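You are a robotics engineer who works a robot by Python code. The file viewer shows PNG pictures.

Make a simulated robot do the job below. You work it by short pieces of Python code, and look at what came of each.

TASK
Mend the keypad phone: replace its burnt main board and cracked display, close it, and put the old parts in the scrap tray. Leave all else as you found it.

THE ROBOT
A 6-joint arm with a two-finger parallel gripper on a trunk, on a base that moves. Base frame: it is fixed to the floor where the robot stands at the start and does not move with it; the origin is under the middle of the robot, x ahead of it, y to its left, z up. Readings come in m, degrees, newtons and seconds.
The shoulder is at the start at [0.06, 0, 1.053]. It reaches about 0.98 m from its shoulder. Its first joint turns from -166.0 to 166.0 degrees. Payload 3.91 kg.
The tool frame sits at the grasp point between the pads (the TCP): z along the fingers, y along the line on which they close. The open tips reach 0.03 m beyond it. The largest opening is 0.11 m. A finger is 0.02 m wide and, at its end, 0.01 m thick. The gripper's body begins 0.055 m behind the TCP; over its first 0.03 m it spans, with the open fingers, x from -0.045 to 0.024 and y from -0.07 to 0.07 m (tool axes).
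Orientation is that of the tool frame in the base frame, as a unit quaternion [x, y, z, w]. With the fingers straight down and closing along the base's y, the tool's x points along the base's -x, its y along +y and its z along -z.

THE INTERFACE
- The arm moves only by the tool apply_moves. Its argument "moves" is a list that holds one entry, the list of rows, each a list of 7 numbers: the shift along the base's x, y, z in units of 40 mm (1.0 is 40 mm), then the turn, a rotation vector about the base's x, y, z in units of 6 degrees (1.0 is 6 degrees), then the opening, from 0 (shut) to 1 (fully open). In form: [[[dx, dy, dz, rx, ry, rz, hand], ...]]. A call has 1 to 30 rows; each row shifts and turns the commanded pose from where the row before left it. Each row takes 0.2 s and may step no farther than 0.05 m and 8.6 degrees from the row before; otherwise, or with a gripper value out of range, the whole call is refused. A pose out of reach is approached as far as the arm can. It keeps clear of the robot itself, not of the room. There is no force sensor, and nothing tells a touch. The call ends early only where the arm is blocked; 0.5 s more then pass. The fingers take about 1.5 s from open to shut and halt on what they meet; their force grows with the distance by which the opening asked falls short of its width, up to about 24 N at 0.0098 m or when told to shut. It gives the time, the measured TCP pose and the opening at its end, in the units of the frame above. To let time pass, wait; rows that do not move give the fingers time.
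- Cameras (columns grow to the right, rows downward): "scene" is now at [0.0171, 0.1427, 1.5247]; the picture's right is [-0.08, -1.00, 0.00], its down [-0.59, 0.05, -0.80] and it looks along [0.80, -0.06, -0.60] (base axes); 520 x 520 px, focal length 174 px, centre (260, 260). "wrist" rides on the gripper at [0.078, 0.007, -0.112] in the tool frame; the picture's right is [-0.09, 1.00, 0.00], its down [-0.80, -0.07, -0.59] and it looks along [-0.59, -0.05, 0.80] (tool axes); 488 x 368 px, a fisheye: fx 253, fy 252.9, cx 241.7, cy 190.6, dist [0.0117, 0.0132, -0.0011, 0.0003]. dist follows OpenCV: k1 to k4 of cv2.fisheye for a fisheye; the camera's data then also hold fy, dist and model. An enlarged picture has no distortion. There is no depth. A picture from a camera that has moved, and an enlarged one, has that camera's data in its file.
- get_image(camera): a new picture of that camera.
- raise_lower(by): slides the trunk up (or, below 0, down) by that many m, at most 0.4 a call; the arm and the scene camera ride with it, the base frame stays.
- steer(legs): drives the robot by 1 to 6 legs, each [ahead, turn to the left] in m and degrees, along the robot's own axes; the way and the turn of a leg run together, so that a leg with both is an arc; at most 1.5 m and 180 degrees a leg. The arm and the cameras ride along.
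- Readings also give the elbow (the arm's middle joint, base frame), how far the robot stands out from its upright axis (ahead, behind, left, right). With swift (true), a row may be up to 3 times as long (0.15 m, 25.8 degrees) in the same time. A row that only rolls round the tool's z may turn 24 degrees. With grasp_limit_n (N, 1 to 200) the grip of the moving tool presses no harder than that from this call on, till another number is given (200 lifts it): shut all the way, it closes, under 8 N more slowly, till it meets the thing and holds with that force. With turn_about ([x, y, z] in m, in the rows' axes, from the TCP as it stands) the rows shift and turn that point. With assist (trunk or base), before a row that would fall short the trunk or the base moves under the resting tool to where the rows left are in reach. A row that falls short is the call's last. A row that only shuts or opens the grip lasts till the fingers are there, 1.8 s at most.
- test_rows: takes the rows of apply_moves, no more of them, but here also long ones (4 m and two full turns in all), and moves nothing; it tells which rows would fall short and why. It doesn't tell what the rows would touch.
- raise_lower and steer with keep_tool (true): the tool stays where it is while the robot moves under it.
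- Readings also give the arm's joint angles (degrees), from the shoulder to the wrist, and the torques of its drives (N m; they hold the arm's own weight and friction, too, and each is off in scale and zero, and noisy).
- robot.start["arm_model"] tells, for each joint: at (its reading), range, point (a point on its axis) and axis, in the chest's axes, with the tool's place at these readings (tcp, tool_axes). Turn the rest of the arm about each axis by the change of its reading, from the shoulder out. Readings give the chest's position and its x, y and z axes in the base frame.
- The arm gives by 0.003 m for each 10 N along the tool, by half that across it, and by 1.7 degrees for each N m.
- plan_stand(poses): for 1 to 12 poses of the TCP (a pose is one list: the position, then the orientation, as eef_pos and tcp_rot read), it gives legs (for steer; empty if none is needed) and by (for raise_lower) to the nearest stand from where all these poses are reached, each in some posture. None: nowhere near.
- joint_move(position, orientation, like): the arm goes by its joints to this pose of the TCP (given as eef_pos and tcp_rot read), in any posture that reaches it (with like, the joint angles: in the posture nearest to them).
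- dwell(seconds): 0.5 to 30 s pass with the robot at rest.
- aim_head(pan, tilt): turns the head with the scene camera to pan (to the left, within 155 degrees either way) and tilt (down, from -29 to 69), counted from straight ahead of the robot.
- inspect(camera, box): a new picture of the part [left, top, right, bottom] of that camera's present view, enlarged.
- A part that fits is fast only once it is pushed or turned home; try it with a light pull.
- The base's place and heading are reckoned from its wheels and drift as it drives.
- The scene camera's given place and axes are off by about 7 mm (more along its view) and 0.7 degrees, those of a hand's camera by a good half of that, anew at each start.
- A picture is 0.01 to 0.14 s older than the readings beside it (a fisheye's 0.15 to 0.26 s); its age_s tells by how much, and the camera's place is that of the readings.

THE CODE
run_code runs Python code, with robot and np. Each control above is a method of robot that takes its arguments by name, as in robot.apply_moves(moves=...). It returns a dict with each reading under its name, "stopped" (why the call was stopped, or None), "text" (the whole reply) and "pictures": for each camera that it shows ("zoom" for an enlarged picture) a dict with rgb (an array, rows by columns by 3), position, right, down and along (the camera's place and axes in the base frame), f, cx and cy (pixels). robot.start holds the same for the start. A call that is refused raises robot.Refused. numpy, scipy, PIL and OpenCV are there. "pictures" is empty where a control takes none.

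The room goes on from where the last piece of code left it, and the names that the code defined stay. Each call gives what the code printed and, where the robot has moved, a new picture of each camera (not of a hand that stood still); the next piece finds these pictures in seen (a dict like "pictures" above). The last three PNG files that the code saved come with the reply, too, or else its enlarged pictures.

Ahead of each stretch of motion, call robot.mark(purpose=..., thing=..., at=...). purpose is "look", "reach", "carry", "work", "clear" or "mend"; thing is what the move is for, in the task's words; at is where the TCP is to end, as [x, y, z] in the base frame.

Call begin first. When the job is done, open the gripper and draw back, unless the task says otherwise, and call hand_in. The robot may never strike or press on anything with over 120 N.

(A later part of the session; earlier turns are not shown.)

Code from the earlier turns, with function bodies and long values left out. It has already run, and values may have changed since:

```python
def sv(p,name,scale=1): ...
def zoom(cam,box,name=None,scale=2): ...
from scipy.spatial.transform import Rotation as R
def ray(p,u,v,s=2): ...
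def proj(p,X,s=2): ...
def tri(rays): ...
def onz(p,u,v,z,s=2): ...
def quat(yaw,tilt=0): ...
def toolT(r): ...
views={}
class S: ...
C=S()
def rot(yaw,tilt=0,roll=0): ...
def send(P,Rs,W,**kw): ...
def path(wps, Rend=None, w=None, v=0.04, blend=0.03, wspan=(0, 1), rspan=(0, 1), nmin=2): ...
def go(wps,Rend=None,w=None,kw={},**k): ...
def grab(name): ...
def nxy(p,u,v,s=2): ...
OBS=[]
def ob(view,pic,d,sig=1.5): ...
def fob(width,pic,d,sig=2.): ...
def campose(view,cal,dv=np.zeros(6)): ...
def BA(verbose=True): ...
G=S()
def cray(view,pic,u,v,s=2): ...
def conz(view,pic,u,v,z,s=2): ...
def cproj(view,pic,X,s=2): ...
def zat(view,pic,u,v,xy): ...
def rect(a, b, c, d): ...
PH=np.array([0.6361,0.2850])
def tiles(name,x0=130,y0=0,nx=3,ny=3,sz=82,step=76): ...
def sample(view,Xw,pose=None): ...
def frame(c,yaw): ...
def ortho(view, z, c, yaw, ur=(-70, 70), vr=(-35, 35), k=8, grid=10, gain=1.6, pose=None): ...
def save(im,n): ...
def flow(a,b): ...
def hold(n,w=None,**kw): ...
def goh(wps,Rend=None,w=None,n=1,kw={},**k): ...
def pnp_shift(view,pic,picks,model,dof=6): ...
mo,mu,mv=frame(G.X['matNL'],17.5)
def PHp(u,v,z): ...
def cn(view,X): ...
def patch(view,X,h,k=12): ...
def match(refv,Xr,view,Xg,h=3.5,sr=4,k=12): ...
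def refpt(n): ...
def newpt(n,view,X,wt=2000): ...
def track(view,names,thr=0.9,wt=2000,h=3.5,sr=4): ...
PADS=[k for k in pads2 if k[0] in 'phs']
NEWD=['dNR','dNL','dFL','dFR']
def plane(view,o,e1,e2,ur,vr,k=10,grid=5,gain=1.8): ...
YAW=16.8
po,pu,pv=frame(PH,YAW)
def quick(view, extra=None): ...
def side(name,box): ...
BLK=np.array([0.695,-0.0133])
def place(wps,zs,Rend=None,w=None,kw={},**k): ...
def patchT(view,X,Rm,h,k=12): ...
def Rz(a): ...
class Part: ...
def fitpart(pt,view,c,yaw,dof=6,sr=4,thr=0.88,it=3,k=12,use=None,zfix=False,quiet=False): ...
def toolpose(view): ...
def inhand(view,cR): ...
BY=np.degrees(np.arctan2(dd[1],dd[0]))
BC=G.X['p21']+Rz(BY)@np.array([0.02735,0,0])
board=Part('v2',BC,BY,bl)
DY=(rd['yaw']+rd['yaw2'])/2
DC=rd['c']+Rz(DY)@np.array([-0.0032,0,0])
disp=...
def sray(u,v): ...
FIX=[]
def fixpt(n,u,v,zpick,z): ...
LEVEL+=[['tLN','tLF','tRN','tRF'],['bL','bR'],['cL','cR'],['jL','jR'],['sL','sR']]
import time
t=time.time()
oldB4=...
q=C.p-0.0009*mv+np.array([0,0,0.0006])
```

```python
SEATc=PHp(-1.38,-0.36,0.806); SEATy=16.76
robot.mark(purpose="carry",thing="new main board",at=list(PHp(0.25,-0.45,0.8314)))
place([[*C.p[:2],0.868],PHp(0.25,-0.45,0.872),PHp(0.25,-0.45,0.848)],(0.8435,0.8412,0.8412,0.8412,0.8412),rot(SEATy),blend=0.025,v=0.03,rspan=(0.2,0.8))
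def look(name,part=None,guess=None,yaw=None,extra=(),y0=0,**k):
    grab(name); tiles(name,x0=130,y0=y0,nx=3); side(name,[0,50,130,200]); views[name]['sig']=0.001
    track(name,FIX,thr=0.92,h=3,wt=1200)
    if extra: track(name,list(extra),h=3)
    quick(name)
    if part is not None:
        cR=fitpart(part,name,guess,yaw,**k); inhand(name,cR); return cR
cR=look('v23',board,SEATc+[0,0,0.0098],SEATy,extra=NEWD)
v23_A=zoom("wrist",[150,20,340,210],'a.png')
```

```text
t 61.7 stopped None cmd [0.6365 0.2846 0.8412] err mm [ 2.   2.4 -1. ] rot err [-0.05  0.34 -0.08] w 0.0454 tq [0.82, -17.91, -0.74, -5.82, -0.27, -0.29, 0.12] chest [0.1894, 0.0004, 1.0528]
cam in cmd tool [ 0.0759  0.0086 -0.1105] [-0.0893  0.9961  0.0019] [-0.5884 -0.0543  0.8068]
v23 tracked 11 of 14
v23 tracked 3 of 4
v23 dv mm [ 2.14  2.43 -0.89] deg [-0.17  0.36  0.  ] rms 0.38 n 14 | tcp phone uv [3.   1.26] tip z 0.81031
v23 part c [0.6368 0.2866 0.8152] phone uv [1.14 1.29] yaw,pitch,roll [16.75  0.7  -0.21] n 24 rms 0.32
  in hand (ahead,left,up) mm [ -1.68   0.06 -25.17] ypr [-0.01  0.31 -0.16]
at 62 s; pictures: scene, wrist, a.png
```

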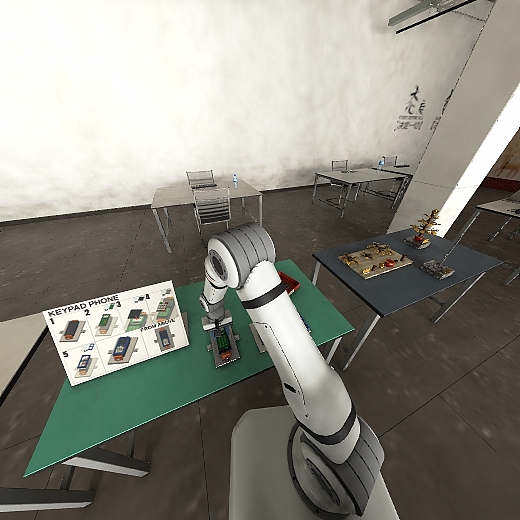

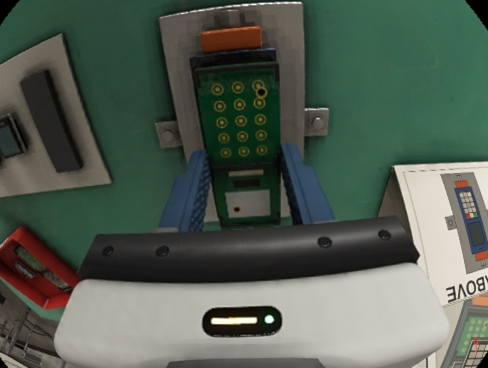

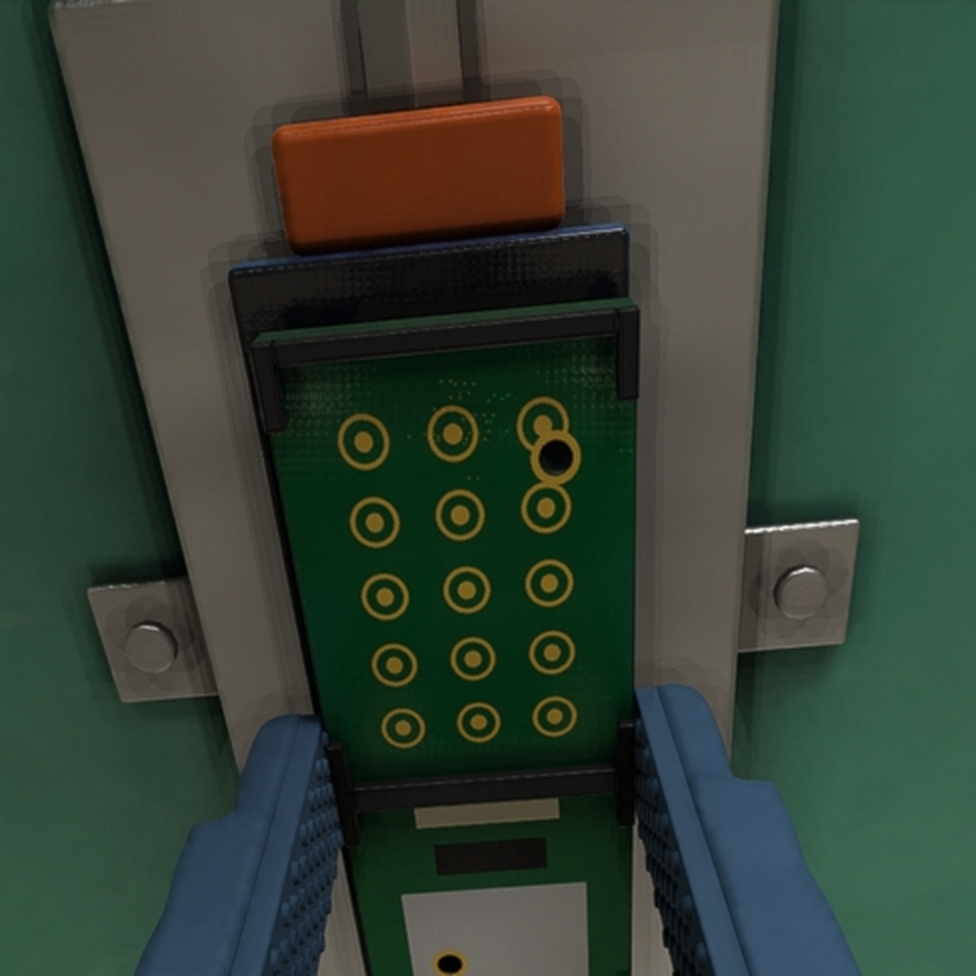

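```python
def corr(cR,c,yaw,gain=1.0,rg=1.0):
    dR=R.from_rotvec(R.from_matrix(Rz(yaw)@cR[1].T).as_rotvec()*rg)
    p,_=toolpose(LAST); pn=np.array(c)+dR.apply(p-cR[0])
    return C.p+(pn-p)*gain,dR*C.R
def creep(p,Rn,n=2,h=3,w=None,**kw):
    w=C.w if w is None else w; rv=(Rn*C.R.inv()).as_rotvec()
    ts=[(i+1)/n for i in range(n)]+[1]*h
    return send([C.p+(p-C.p)*t for t in ts],[R.from_rotvec(rv*t)*C.R for t in ts],[w]*len(ts),**kw)
LAST='v23'
p,Rn=corr(cR,SEATc+[0,0,0.0072],SEATy,rg=0.8)
robot.mark(purpose="carry",thing="new main board",at=list(PHp(0.25,-0.45,0.8314)))
creep(p,Rn)
cR=look('v24',board,SEATc+[0,0,0.0072],SEATy,extra=NEWD); LAST='v24'
v24_A=zoom("wrist",[150,20,340,210],'a.png')
```

```text
t 62.8 stopped None cmd [0.6343 0.2822 0.8393] err mm [ 0.7  0.9 -1.2] rot err [-0.05  0.18  0.03] w 0.0454 tq [0.81, -18.68, -0.28, -5.82, -0.29, -0.29, 0.04] chest [0.1894, 0.0003, 1.0528]
cam in cmd tool [ 0.0759  0.0073 -0.1113] [-0.0904  0.996   0.0011] [-0.5873 -0.0541  0.8075]
v24 tracked 13 of 14
v24 tracked 3 of 4
v24 dv mm [ 1.4   1.35 -1.39] deg [-0.03  0.32 -0.01] rms 0.36 n 16 | tcp phone uv [-0.78 -1.29] tip z 0.80787
v24 part c [0.6342 0.2832 0.8127] phone uv [-2.35 -1.13] yaw,pitch,roll [16.75  0.05  0.09] n 24 rms 0.3
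  in hand (ahead,left,up) mm [ -1.67   0.05 -25.2 ] ypr [-0.01  0.3  -0.14]
at 63 s; pictures: scene, wrist, a.png
```

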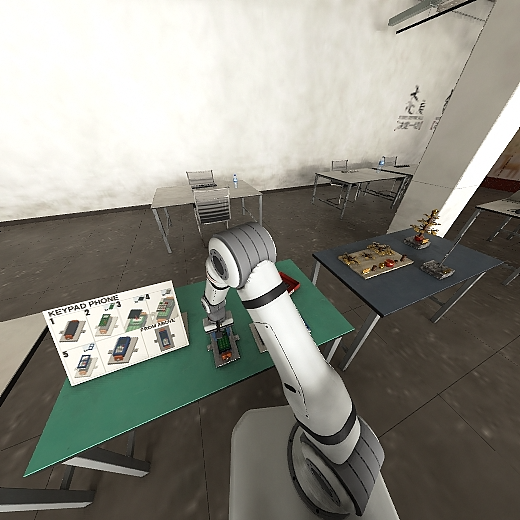

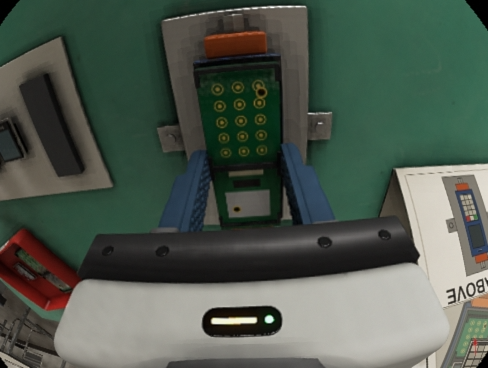

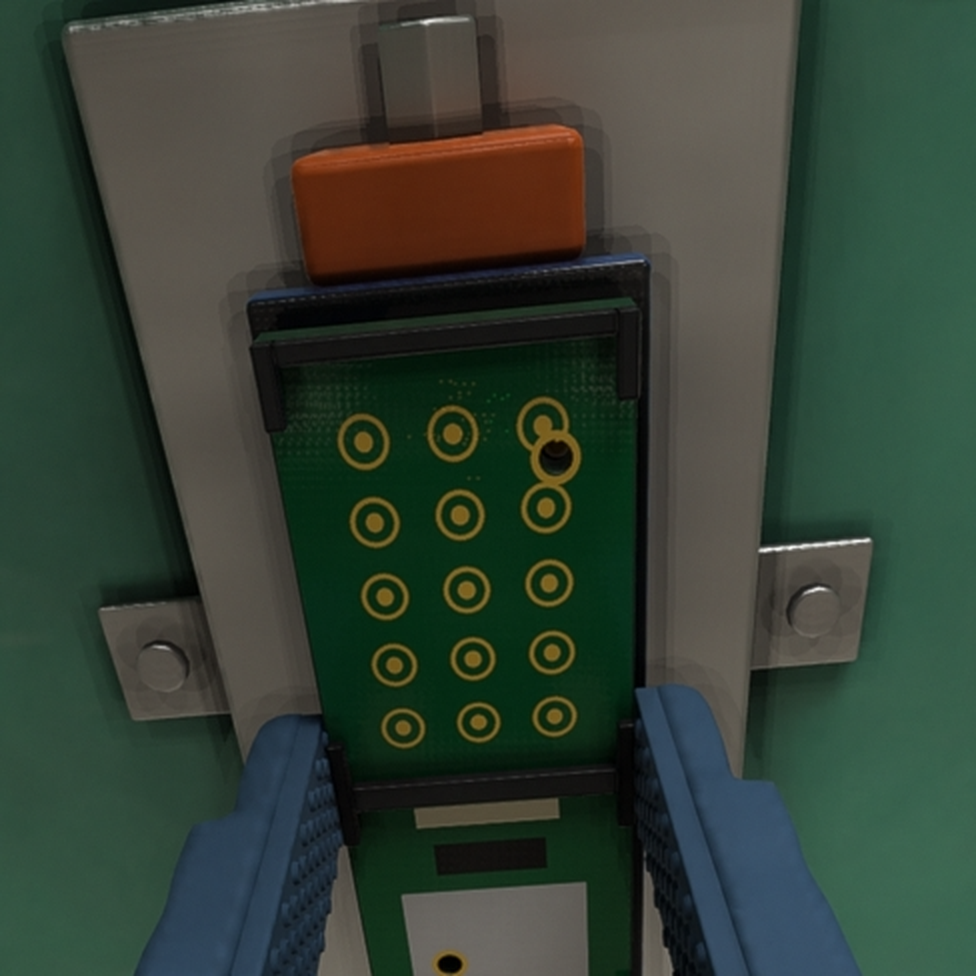

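```python
p,Rn=corr(cR,SEATc+[0,0,0.0067],SEATy,gain=0.8,rg=0)
robot.mark(purpose="carry",thing="new main board",at=list(PHp(0.25,-0.45,0.8314)))
P=[p+[0,0,-d/1000] for d in (0.3,1.0,2.0,3.2,4.4,5.6,6.6,6.6,6.6)]
send(P,[C.R]*len(P),[0]*len(P))
cR=look('v25',board,SEATc,SEATy,extra=NEWD); LAST='v25'
v25_A=zoom("wrist",[150,40,340,230],'a.png')
```

```text
t 64.7 stopped None cmd [0.6349 0.283  0.8327] err mm [-0.7  2.2 -0.5] rot err [-0.16  0.17  0.02] w 0.0454 tq [0.72, -18.91, -0.46, -6.0, -0.18, -0.35, 0.19] chest [0.1893, 0.0004, 1.0528]
cam in cmd tool [ 0.0762  0.0073 -0.1116] [-0.0883  0.9961  0.001 ] [-0.5889 -0.0531  0.8065]
v25 tracked 12 of 14
v25 tracked 3 of 4
v25 dv mm [ 1.41  1.61 -0.54] deg [-0.03  0.3   0.02] rms 0.25 n 15 | tcp phone uv [ 0.07 -0.43] tip z 0.80215
v25 part c [0.6348 0.2843 0.807 ] phone uv [-1.5  -0.28] yaw,pitch,roll [16.77  0.04  0.07] n 24 rms 0.32
  in hand (ahead,left,up) mm [ -1.68   0.05 -25.17] ypr [-0.01  0.31 -0.16]
at 65 s; pictures: scene, wrist, a.png
```

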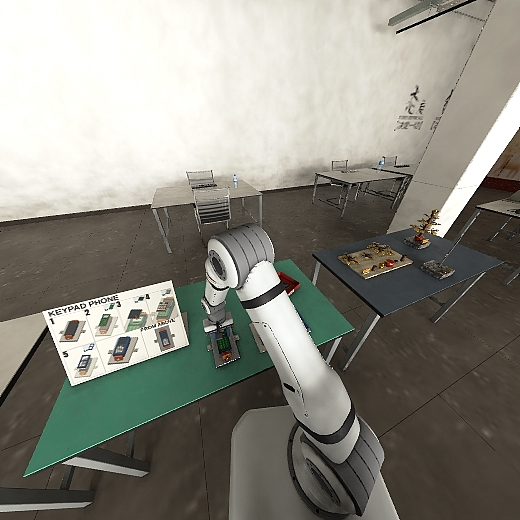

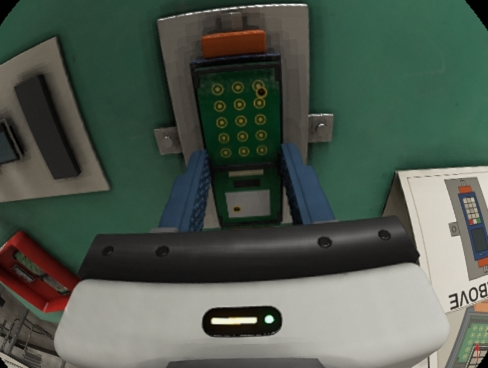

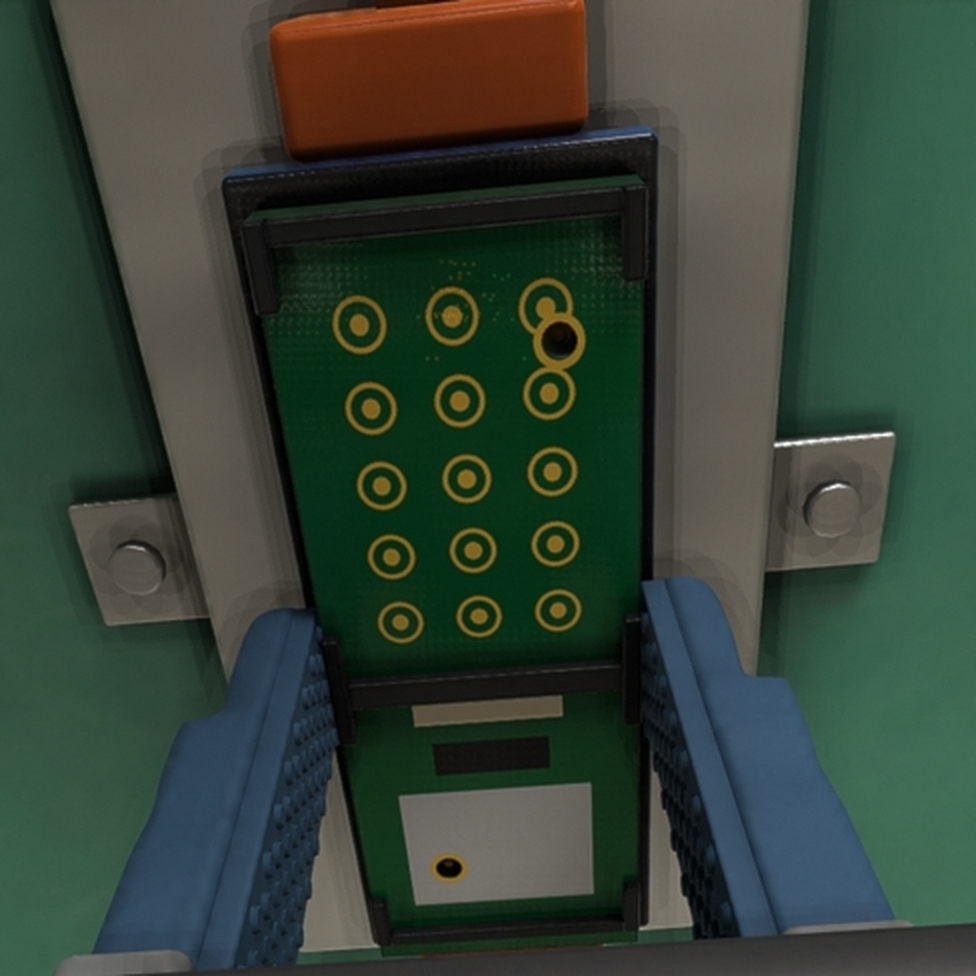

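```python
p0=C.p.copy()
robot.mark(purpose="work",thing="new main board",at=list(PHp(0.25,-0.45,0.8312)))
P=[p0+[0,0,-d/1000] for d in (1.2,2.5,3.8,5,5,5)]
send(P,[C.R]*len(P),[0]*len(P))
cR=look('v26',board,SEATc,SEATy,extra=NEWD); LAST='v26'
v26_A=zoom("wrist",[150,40,340,230],'a.png')
```

```text
t 66.0 stopped None cmd [0.6349 0.283  0.8277] err mm [0.9 1.2 3.6] rot err [-0.18  0.28  0.03] w 0.0454 tq [0.92, -13.83, 0.17, -4.22, -0.37, -0.65, 0.25] chest [0.1888, -0.0, 1.0529]
cam in cmd tool [ 0.0762  0.0083 -0.115 ] [-0.0863  0.9963  0.001 ] [-0.5874 -0.0517  0.8076]
v26 tracked 9 of 14
v26 tracked 1 of 4
v26 dv mm [1.48 1.34 3.59] deg [-0.1   0.35  0.05] rms 0.29 n 10 | tcp phone uv [ 0.06 -0.71] tip z 0.80128
v26 part c [0.6348 0.284  0.8061] phone uv [-1.54 -0.57] yaw,pitch,roll [16.8   0.16  0.01] n 24 rms 0.32
  in hand (ahead,left,up) mm [ -1.69   0.06 -25.17] ypr [-0.01  0.36 -0.17]
at 66 s; pictures: scene, wrist, a.png
```

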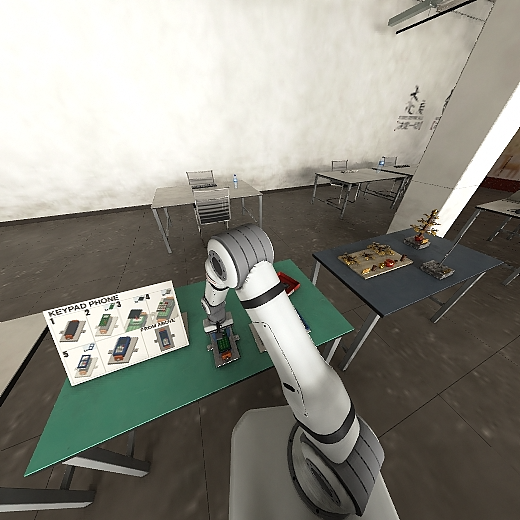

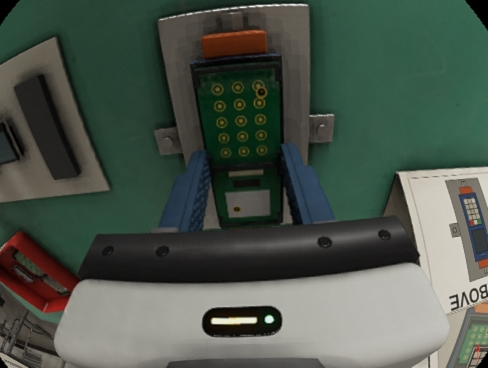

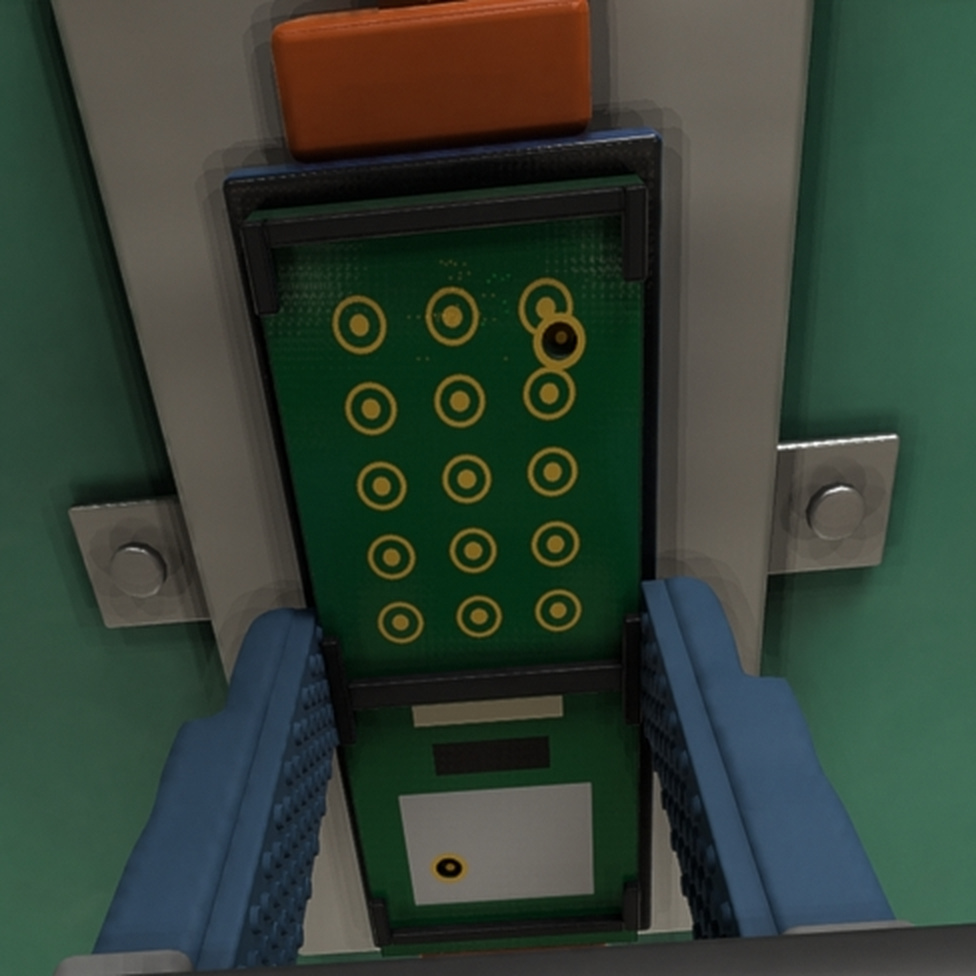

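```python
robot.mark(purpose="work",thing="new main board",at=list(PHp(0.25,-0.45,0.8325)))
P=[np.array([*C.p[:2],z]) for z in (0.8302,0.832,0.8331,0.8331,0.8331,0.8331)]
send(P,[C.R]*len(P),[0]*len(P))
cR=look('v27',board,SEATc,SEATy,extra=NEWD); LAST='v27'
v27_A=zoom("wrist",[150,40,340,230],'a.png')
```

```text
t 67.3 stopped None cmd [0.6349 0.283  0.8331] err mm [ 0.9  1.8 -0.4] rot err [-0.14  0.05  0.02] w 0.0454 tq [0.69, -17.93, -0.23, -5.04, -0.15, 0.15, 0.13] chest [0.1896, 0.0004, 1.0528]
cam in cmd tool [ 0.0764  0.0074 -0.1116] [-0.0875  0.9962  0.0009] [-0.5899 -0.0525  0.8058]
v27 tracked 12 of 14
v27 tracked 3 of 4
v27 dv mm [ 1.21  1.57 -0.19] deg [0.01 0.19 0.05] rms 0.37 n 15 | tcp phone uv [-0.14 -0.41] tip z 0.80291
v27 part c [0.6346 0.2843 0.8077] phone uv [-1.65 -0.26] yaw,pitch,roll [16.81 -0.03  0.06] n 24 rms 0.31
  in hand (ahead,left,up) mm [ -1.68   0.05 -25.17] ypr [-0.01  0.36 -0.17]
at 67 s; pictures: scene, wrist, a.png
```

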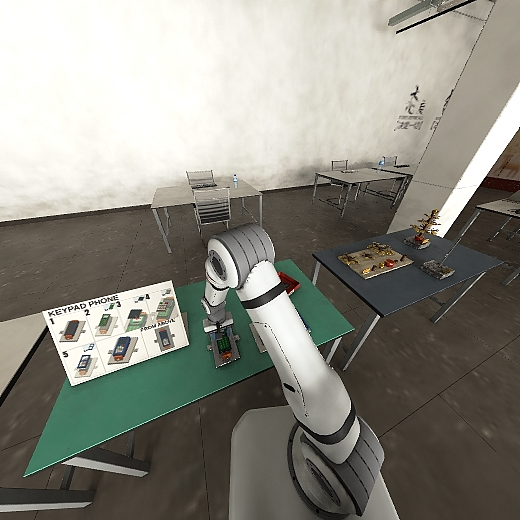

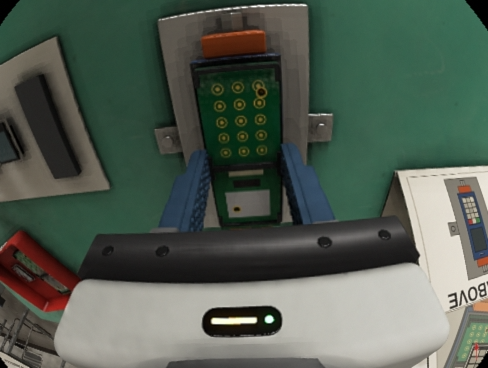

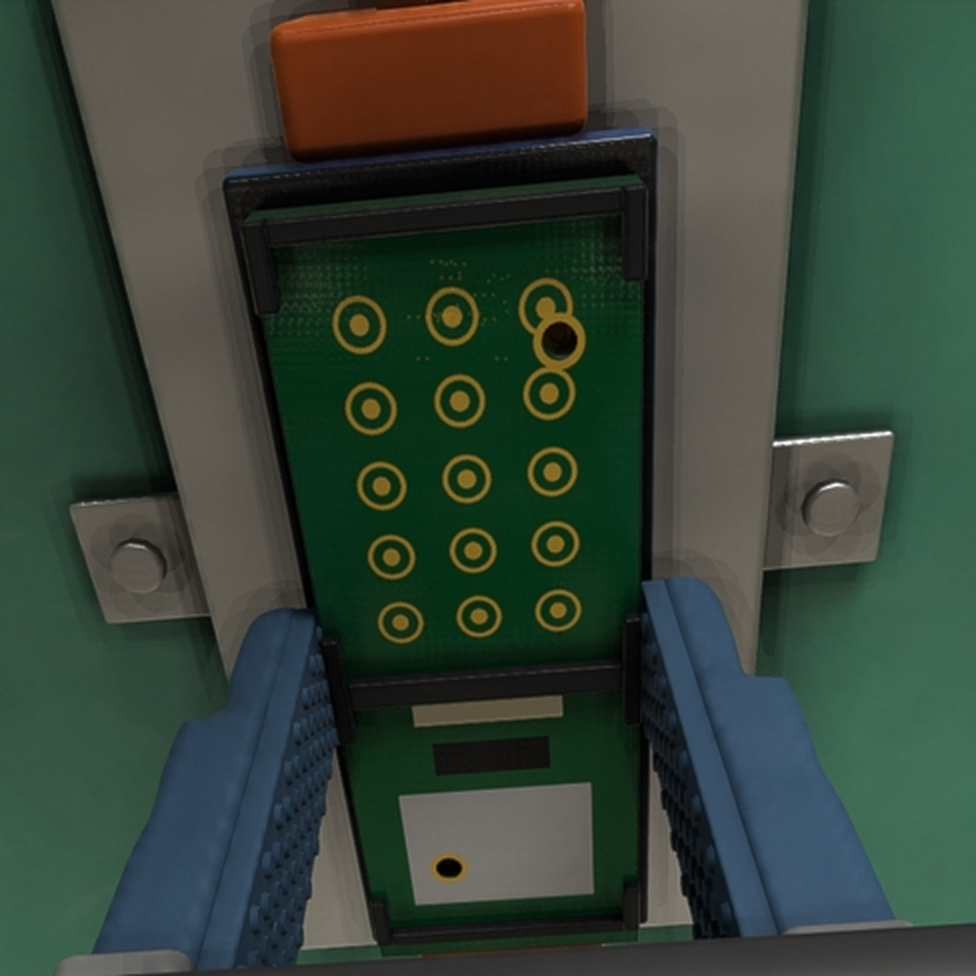

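```python
robot.mark(purpose="work",thing="new main board",at=list(PHp(0.25,-0.45,0.8312)))
xy=C.p[:2]+(0.0002*pu)[:2]
P=[np.array([*xy,z]) for z in (0.8315,0.8298,0.8285,0.8285,0.8305,0.8312)]
send(P,[C.R]*len(P),[0]*len(P))
robot.mark(purpose="clear",thing="new main board",at=[*xy,0.86])
hold(1,0.052)
cR=look('v28',board,SEATc,SEATy,extra=NEWD)
OFF=np.array([0.0011,0.0013,-0.0006])
T=np.array([*DC[:2],0.8028])-OFF
robot.mark(purpose="reach",thing="new display",at=[*DC[:2],0.8026])
place([[*xy,0.872],[*T[:2],0.858],[*T[:2],0.816]],[T[2]+d/1000 for d in (7.5,3.8,1.3,0,0,0)],rot(DY),0.048,blend=0.03,wspan=(0.3,0.6))
grab('v29'); tiles('v29',x0=168,y0=80,nx=2,ny=2); side('v29',[110,100,200,210]); side('v29',[370,60,488,220]); views['v29']['sig']=0.001
track('v29',NEWD,h=3); G.dv['v29']=np.r_[OFF,0,0,0]
dR=fitpart(disp,'v29',DC,DY,dof=4); inhand('v29',dR)
v29_A=zoom("wrist",[170,90,320,230],'a.png')
```

```text
t 68.6 stopped None cmd [0.6351 0.2831 0.8312] err mm [ 0.5  0.6 -0.4] rot err [-0.18  0.28 -0.09] w 0.0454 tq [1.04, -18.7, -0.13, -5.33, -0.09, -0.03, 0.17] chest [0.1893, 0.0003, 1.0527]
t 69.4 stopped None cmd [0.6351 0.2831 0.8312] err mm [ 0.6 -0.9  0. ] rot err [-0.18  0.28 -0.09] w 0.0522 tq [1.3, -18.39, -0.08, -5.91, -0.3, -0.32, 0.1] chest [0.1894, 0.0003, 1.0528]
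cam in cmd tool [ 0.0772  0.0063 -0.1127] [-0.0897  0.9959  0.0008] [-0.5884 -0.0536  0.8069]
v28 tracked 12 of 14
v28 tracked 3 of 4
v28 dv mm [ 1.11  0.47 -0.22] deg [-0.07  0.32  0.01] rms 0.34 n 15 | tcp phone uv [-0.34 -1.44] tip z 0.80098
v28 part c [0.6347 0.284  0.8061] phone uv [-1.6  -0.57] yaw,pitch,roll [16.82  0.17 -0.02] n 24 rms 0.33
  in hand (ahead,left,up) mm [ -1.36   0.78 -24.88] ypr [ 0.04  0.41 -0.21]
t 73.2 stopped None cmd [0.672  0.042  0.8034] err mm [ 1.9  1.2 -0.8] rot err [-0.1  -0.13 -0.14] w 0.0485 tq [0.44, -17.38, -0.9, -4.9, -0.34, -0.21, 0.1] chest [0.1894, 0.0004, 1.0528]
cam in cmd tool [ 0.0767  0.0064 -0.1103] [-0.0869  0.9961  0.0036] [-0.5924 -0.0546  0.8039]
v29 tracked 4 of 4
v29 part c [0.6719 0.0448 0.7769] phone uv [ -35.17 -240.28] yaw,pitch,roll [17.52  0.    0.  ] n 8 rms 0.97
  in hand (ahead,left,up) mm [ -0.73   1.84 -25.92] ypr [-0.23  0.    0.  ]
at 73 s; pictures: scene, wrist, a.png
```

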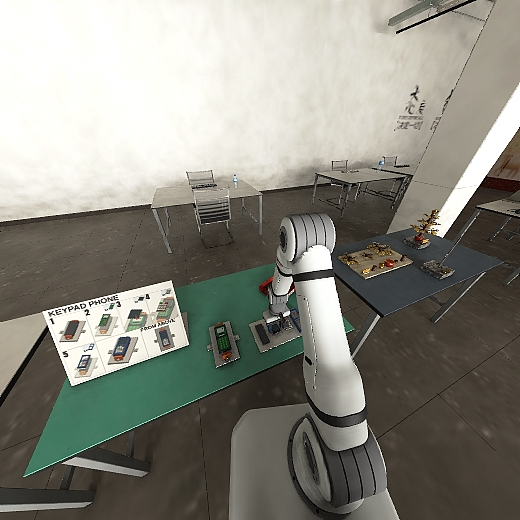

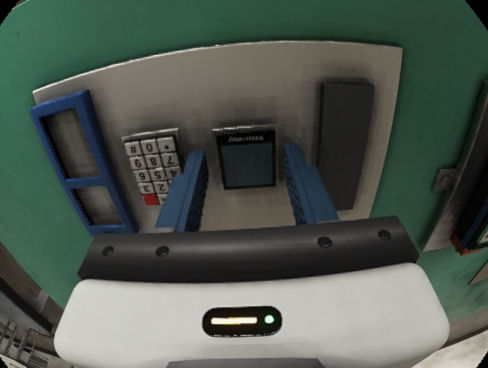

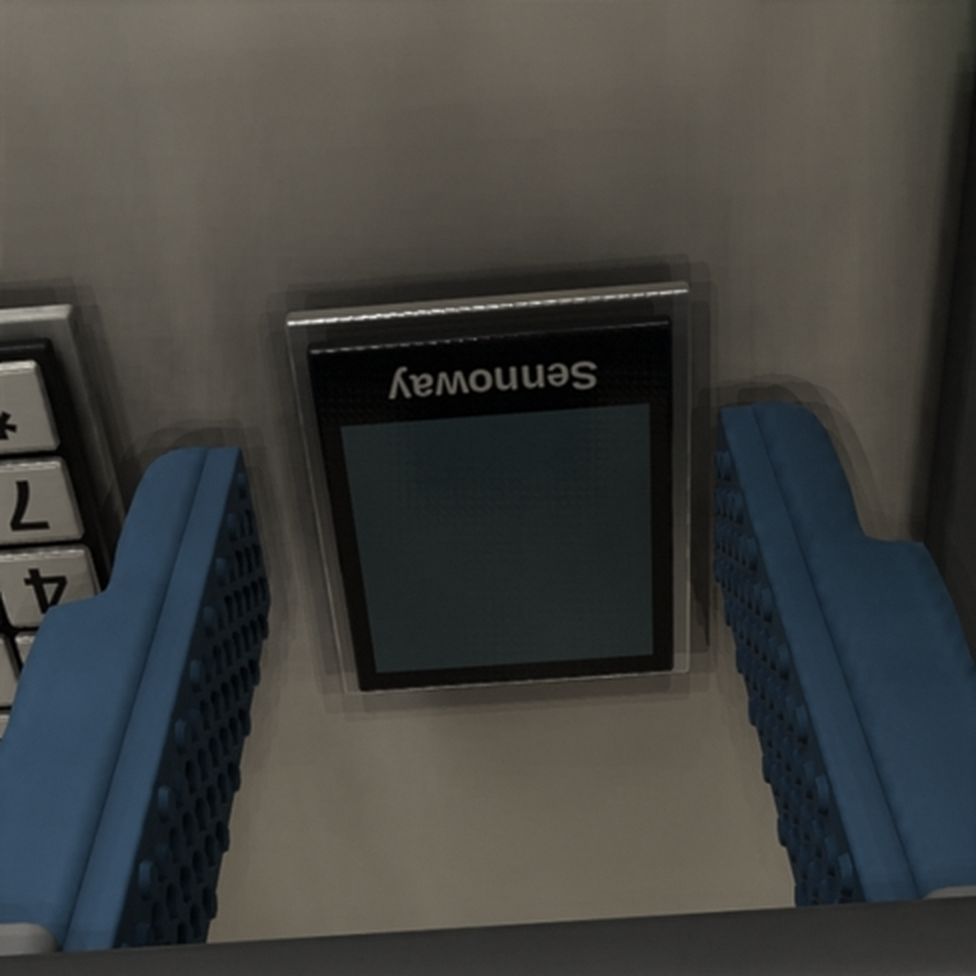

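```python
views['v12b']['sig']=0.001
quick('v29')
DC0=(G.X['dNR']+G.X['dNL']+G.X['dFL']+G.X['dFR'])/4+Rz(DY)@np.array([-0.0032,0,0])
DN=[]
for i,l in enumerate([(-12.2,-15.6,0),(-12.2,15.6,0),(18.6,15.6,0),(18.6,-15.6,0),(-15.5,8,0),(-15.5,3,0),(-15.5,-3,0),(-15.5,-8,0)]):
    newpt(f'nd{i}','v29',DC0+Rz(DY)@np.array(l)/1000); DN.append(f'nd{i}')
keyp=Part('v9',PHp(-29.2,-0.3,G.X['key21'][2]),SEATy,[(u+29.2,v,0) for u in (-49,-38.5,-27.7,-17,-6) for v in (-12,0,12)],h=3.5)
G.dv['v12b']=G.dv['v12'].copy(); track('v12b',NEWD,h=3)
KM=fitpart(keyp,'v12b',[*BLK,0.778],17.5,dof=4)
KN=[]
for i,l in enumerate(keyp.L):
    newpt(f'km{i}','v12b',KM[0]+KM[1]@l); KN.append(f'km{i}')
LEVEL+=[DN,KN]
OBS[:]=[o for o in OBS if not(o[0] in('v29','v12b') and o[1] in NEWD)]
for v in ('v2','v7','v12','v12b','v21','v8','v17','v19'): track(v,DN,h=2.5,thr=0.92)
for v in ('v21','v29'): track(v,KN,h=3,thr=0.93)
track('v12b',PADS,h=3)
keep={o[0] for o in OBS}
BA(False)
```

```text
v29 dv mm [ 2.04 -0.32 -0.39] deg [ 0.08 -0.05  0.08] rms 1.26 n 4 | tcp phone uv [ -33.98 -243.94] tip z 0.77301
v12b tracked 0 of 4
v12b part c [ 0.695  -0.014   0.7796] phone uv [ -30.05 -303.24] yaw,pitch,roll [17.78  0.    0.  ] n 13 rms 0.38
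v2 tracked 8 of 8
v7 tracked 1 of 8
v12 tracked 7 of 8
v12b tracked 7 of 8
v21 tracked 6 of 8
v8 tracked 5 of 8
v17 tracked 4 of 8
v19 tracked 1 of 8
v21 tracked 10 of 15
v29 tracked 10 of 15
v12b tracked 20 of 20
cal mm [ 3.6415 -2.0198 -2.03  ] deg [ 0.0338 -0.0751  0.0273] finger [9.704  0.8797] sd [0.3893 0.2493 0.6149] [0.0708 0.0733 0.0549]
v0 [ 3.29  1.46 -0.2 ] [ 0.06 -0.02 -0.04]
v1 [0.01 0.24 0.15] [-0.02  0.07  0.07]
v10 [-0.44 -0.58  0.01] [ 0.08 -0.16 -0.09]
v11 [-0.06 -0.9  -1.75] [ 0.14 -0.21 -0.06]
v12 [-0.61 -0.71  0.92] [-0.01 -0.08  0.23]
v12b [-0.45 -0.77 -0.59] [ 0.01 -0.07  0.23]
v13 [ 0.02 -1.19 -0.18] [-0.04  0.22 -0.08]
v15 [-0.52 -1.46 -0.75] [-0.04  0.22 -0.07]
v17 [-0.6   0.33 -0.49] [-0.13 -0.06  0.13]
v18 [ 0.05  0.45 -0.25] [-0.1  -0.08  0.14]
v19 [-0.24 -0.87 -0.18] [-0.12 -0.05  0.14]
v2 [-0.94  1.33 -0.19] [ 0.23 -0.03 -0.13]
v21 [ 0.45  1.02 -0.46] [ 0.22 -0.11 -0.05]
v23 [ 1.52  1.82 -0.65] [-0.12  0.21 -0.  ]
v24 [ 0.8   0.77 -1.16] [ 0.02  0.18 -0.01]
v25 [ 0.84  1.04 -0.36] [0.   0.17 0.01]
v26 [0.92 0.78 3.75] [-0.07  0.24  0.05]
v27 [ 0.64  1.   -0.02] [0.04 0.07 0.05]
v28 [ 0.54 -0.09 -0.05] [-0.04  0.19  0.01]
v29 [ 1.91 -0.45 -0.74] [-0.02 -0.09  0.07]
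v3 [-0.88 -1.14  2.63] [-0.1  -0.07 -0.08]
v4 [-1.58 -0.66 -0.15] [-0.09 -0.02 -0.3 ]
v6 [-0.96 -0.69 -0.53] [ 0.11 -0.1   0.07]
v7 [-0.77  0.    0.96] [-0.15  0.01 -0.1 ]
v8 [-1.49 -1.23  1.77] [ 0.11 -0.16 -0.09]
v9 [-0.8  -0.82  0.54] [ 0.14 -0.19 -0.07]
rms 0.3419694736369922 1.1051382925592703 bad []
at 73 s; pictures: none, as the robot has not moved
```

```python
rd=rect('nd0','nd1','nd2','nd3'); print(rd)
DC1=rd['c']+Rz(DY)@np.array([-0.0032,0,0])
im1=ortho('v29',DC1[2],DC1,DY,ur=(-28,28),vr=(-25,25),k=14,grid=5)
im2=ortho('v29',DC1[2]-0.002,DC1,DY,ur=(-28,28),vr=(-25,25),k=14,grid=5)
save(np.hstack([im1,im2]),'a.png')
p,_=toolpose('v29'); print('tool rel display',Rz(DY).T@(p-DC1)*1000)
for v in ('v13','v15','v17'): ob_=fitpart(board,v,SEATc,SEATy,dof=4)
NB=fitpart(board,'v28',SEATc,SEATy,dof=4)
NBy=R.from_matrix(NB[1]).as_euler('ZYX',degrees=True)[0]
save(np.vstack([ortho('v28',NB[0][2]+dz,NB[0],NBy,ur=(-64,64),vr=(-27,27),k=11,grid=5) for dz in (0,0.002)]),'b.png')
OB=fitpart(board,'v13',SEATc,SEATy,dof=4); OBy=R.from_matrix(OB[1]).as_euler('ZYX',degrees=True)[0]
save(np.hstack([ortho('v13',OB[0][2]+dz,OB[0],OBy,ur=(0,60),vr=(-25,25),k=13,grid=5) for dz in (0.005,0.003)]),'c.png')
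```

```text
{'c': array([0.6753, 0.0437, 0.7775]), 'L': np.float64(0.0307), 'W': np.float64(0.0309), 'yaw': np.float64(17.91), 'yaw2': np.float64(17.79)}
tool rel display [ 1.2339 -1.6483 25.1186]
v13 part c [0.6342 0.2837 0.8062] phone uv [-2.15 -0.67] yaw,pitch,roll [16.8  0.   0. ] n 12 rms 0.17
v15 part c [0.6343 0.2836 0.8062] phone uv [-2.12 -0.79] yaw,pitch,roll [16.77  0.    0.  ] n 12 rms 0.15
v17 part c [0.6345 0.2837 0.8061] phone uv [-1.92 -0.76] yaw,pitch,roll [16.76  0.    0.  ] n 14 rms 0.35
v28 part c [0.6342 0.2834 0.8062] phone uv [-2.24 -0.95] yaw,pitch,roll [16.84  0.    0.  ] n 24 rms 0.34
v13 part c [0.6342 0.2837 0.8062] phone uv [-2.15 -0.67] yaw,pitch,roll [16.8  0.   0. ] n 12 rms 0.17
at 73 s; pictures: a.png, b.png, c.png
```

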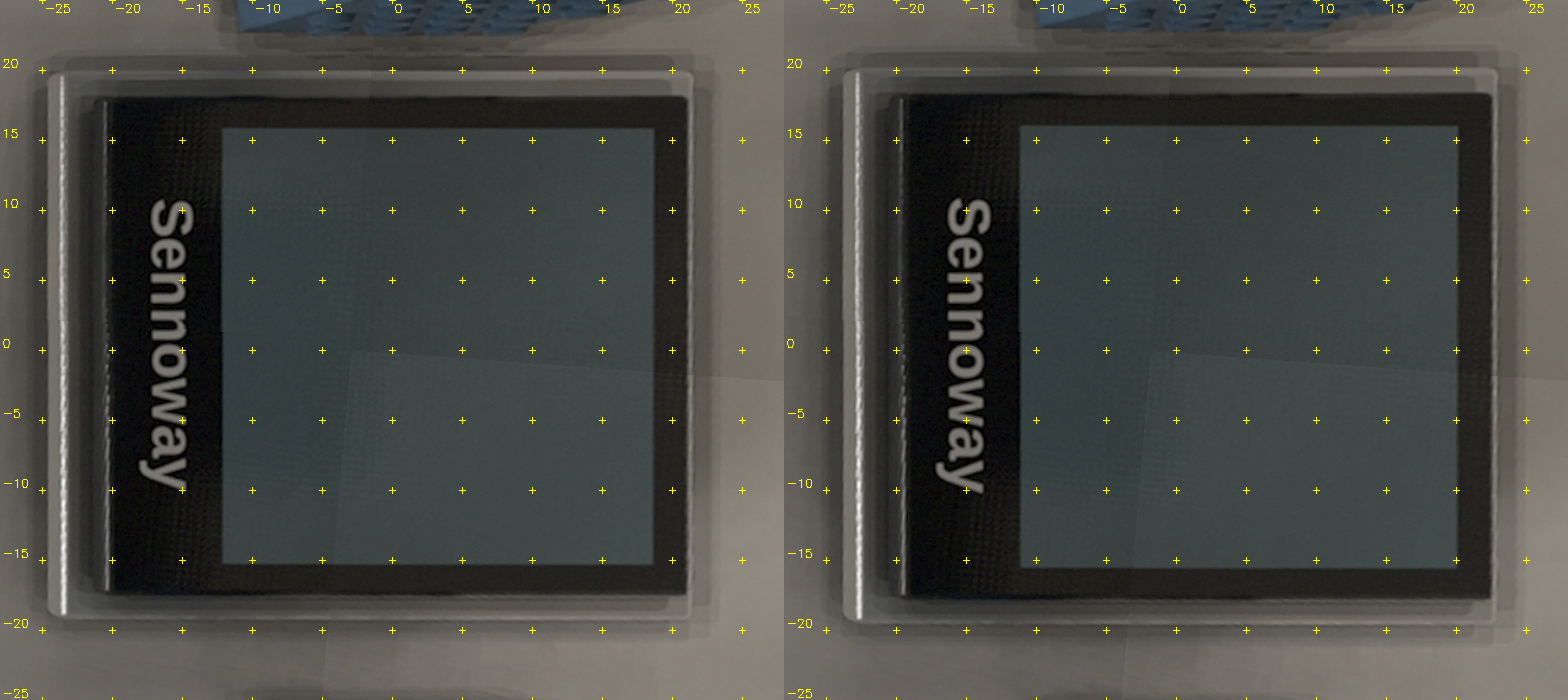

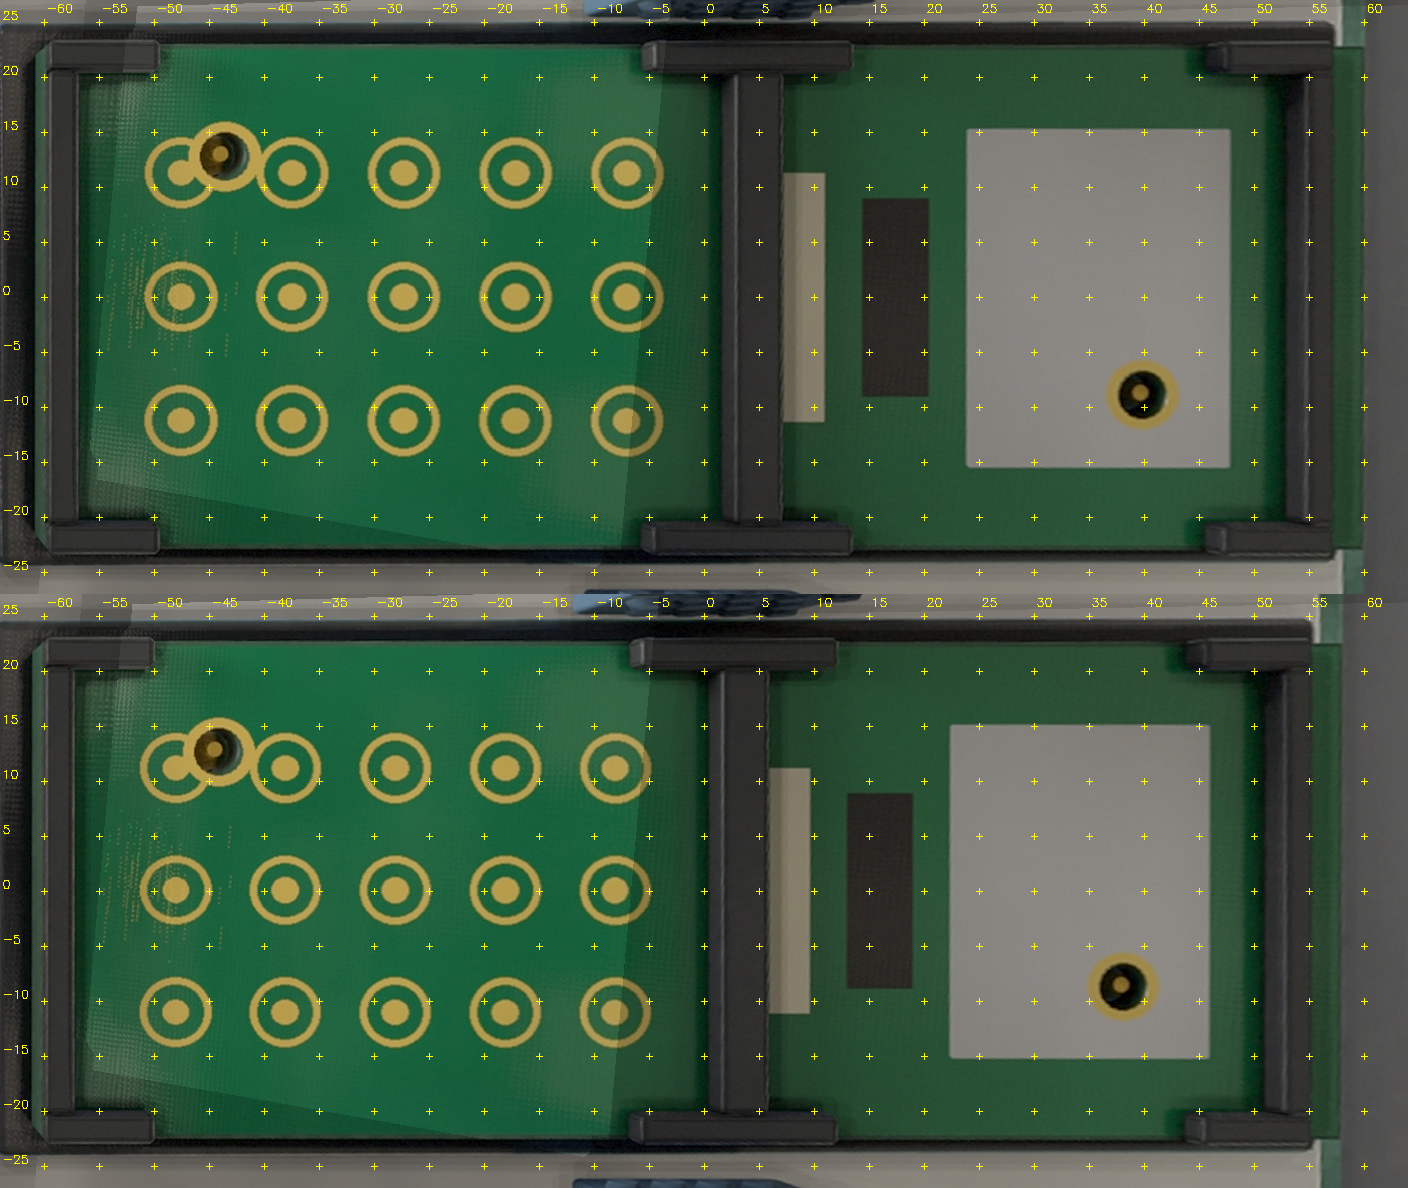

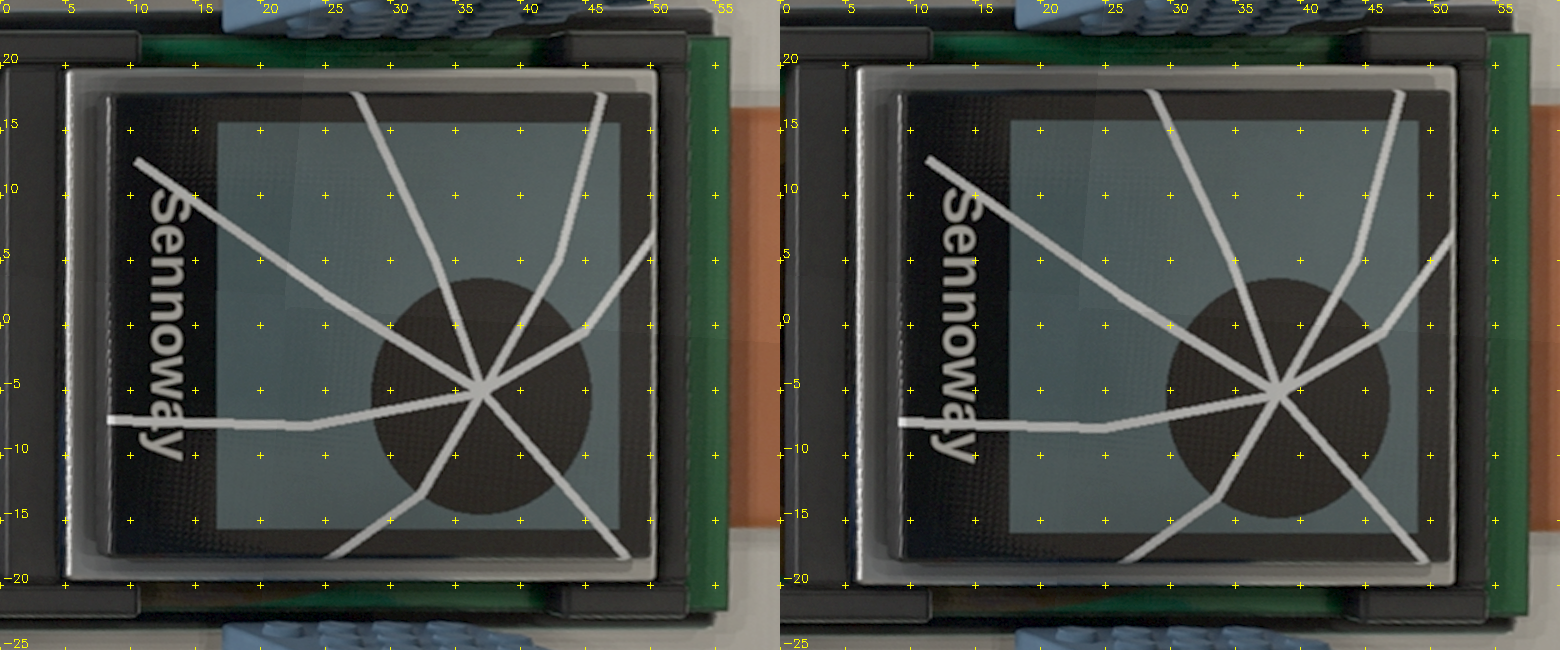

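```python
DC2=DC1+Rz(DY)@np.array([0.00005,0.00028,0])
disp=Part('v29',DC2,DY+0.0,[(-12.25,-15.6,0),(-12.25,15.6,0),(18.65,15.6,0),(18.65,-15.6,0),(-15.7,8,0),(-15.7,3,0),(-15.7,-3,0),(-15.7,-8,0)],h=2.2)
q=C.p+Rz(DY)@np.array([-0.0005,0.0017,0.0006])
robot.mark(purpose="reach",thing="new display",at=list(DC2+[0,0,0.0257]))
send([q,q,q,q],[C.R]*4,[0.0455,0.0455,0,0],grasp_limit_n=15)
grab('v30'); tiles('v30',x0=168,y0=80,nx=2,ny=2); side('v30',[110,100,200,210]); views['v30']['sig']=0.001
track('v30',KN,h=3); quick('v30')
dR=fitpart(disp,'v30',DC2,DY,dof=4); ihD=inhand('v30',dR)
v30_A=zoom("wrist",[180,100,310,220],'a.png')
```

```text
t 74.7 stopped None cmd [0.671  0.0434 0.804 ] err mm [ 2.1 -0.3  0.8] rot err [-0.11 -0.02 -0.14] w 0.0391 tq [0.71, -17.67, 0.09, -4.73, -0.21, -0.27, 0.07] chest [0.1894, 0.0003, 1.0528]
cam in cmd tool [ 0.0757  0.007  -0.1126] [-0.0869  0.9962  0.0036] [-0.5919 -0.0546  0.8041]
v30 tracked 12 of 15
v30 dv mm [ 2.37  0.08 -0.3 ] deg [-0.07 -0.05  0.08] rms 0.17 n 12 | tcp phone uv [ -34.07 -241.96] tip z 0.7737
v30 part c [0.6725 0.0432 0.7773] phone uv [ -34.99 -241.97] yaw,pitch,roll [17.89  0.    0.  ] n 8 rms 0.25
  in hand (ahead,left,up) mm [ -0.93   0.04 -26.42] ypr [0.07 0.02 0.08]
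at 75 s; pictures: scene, wrist, a.png
```

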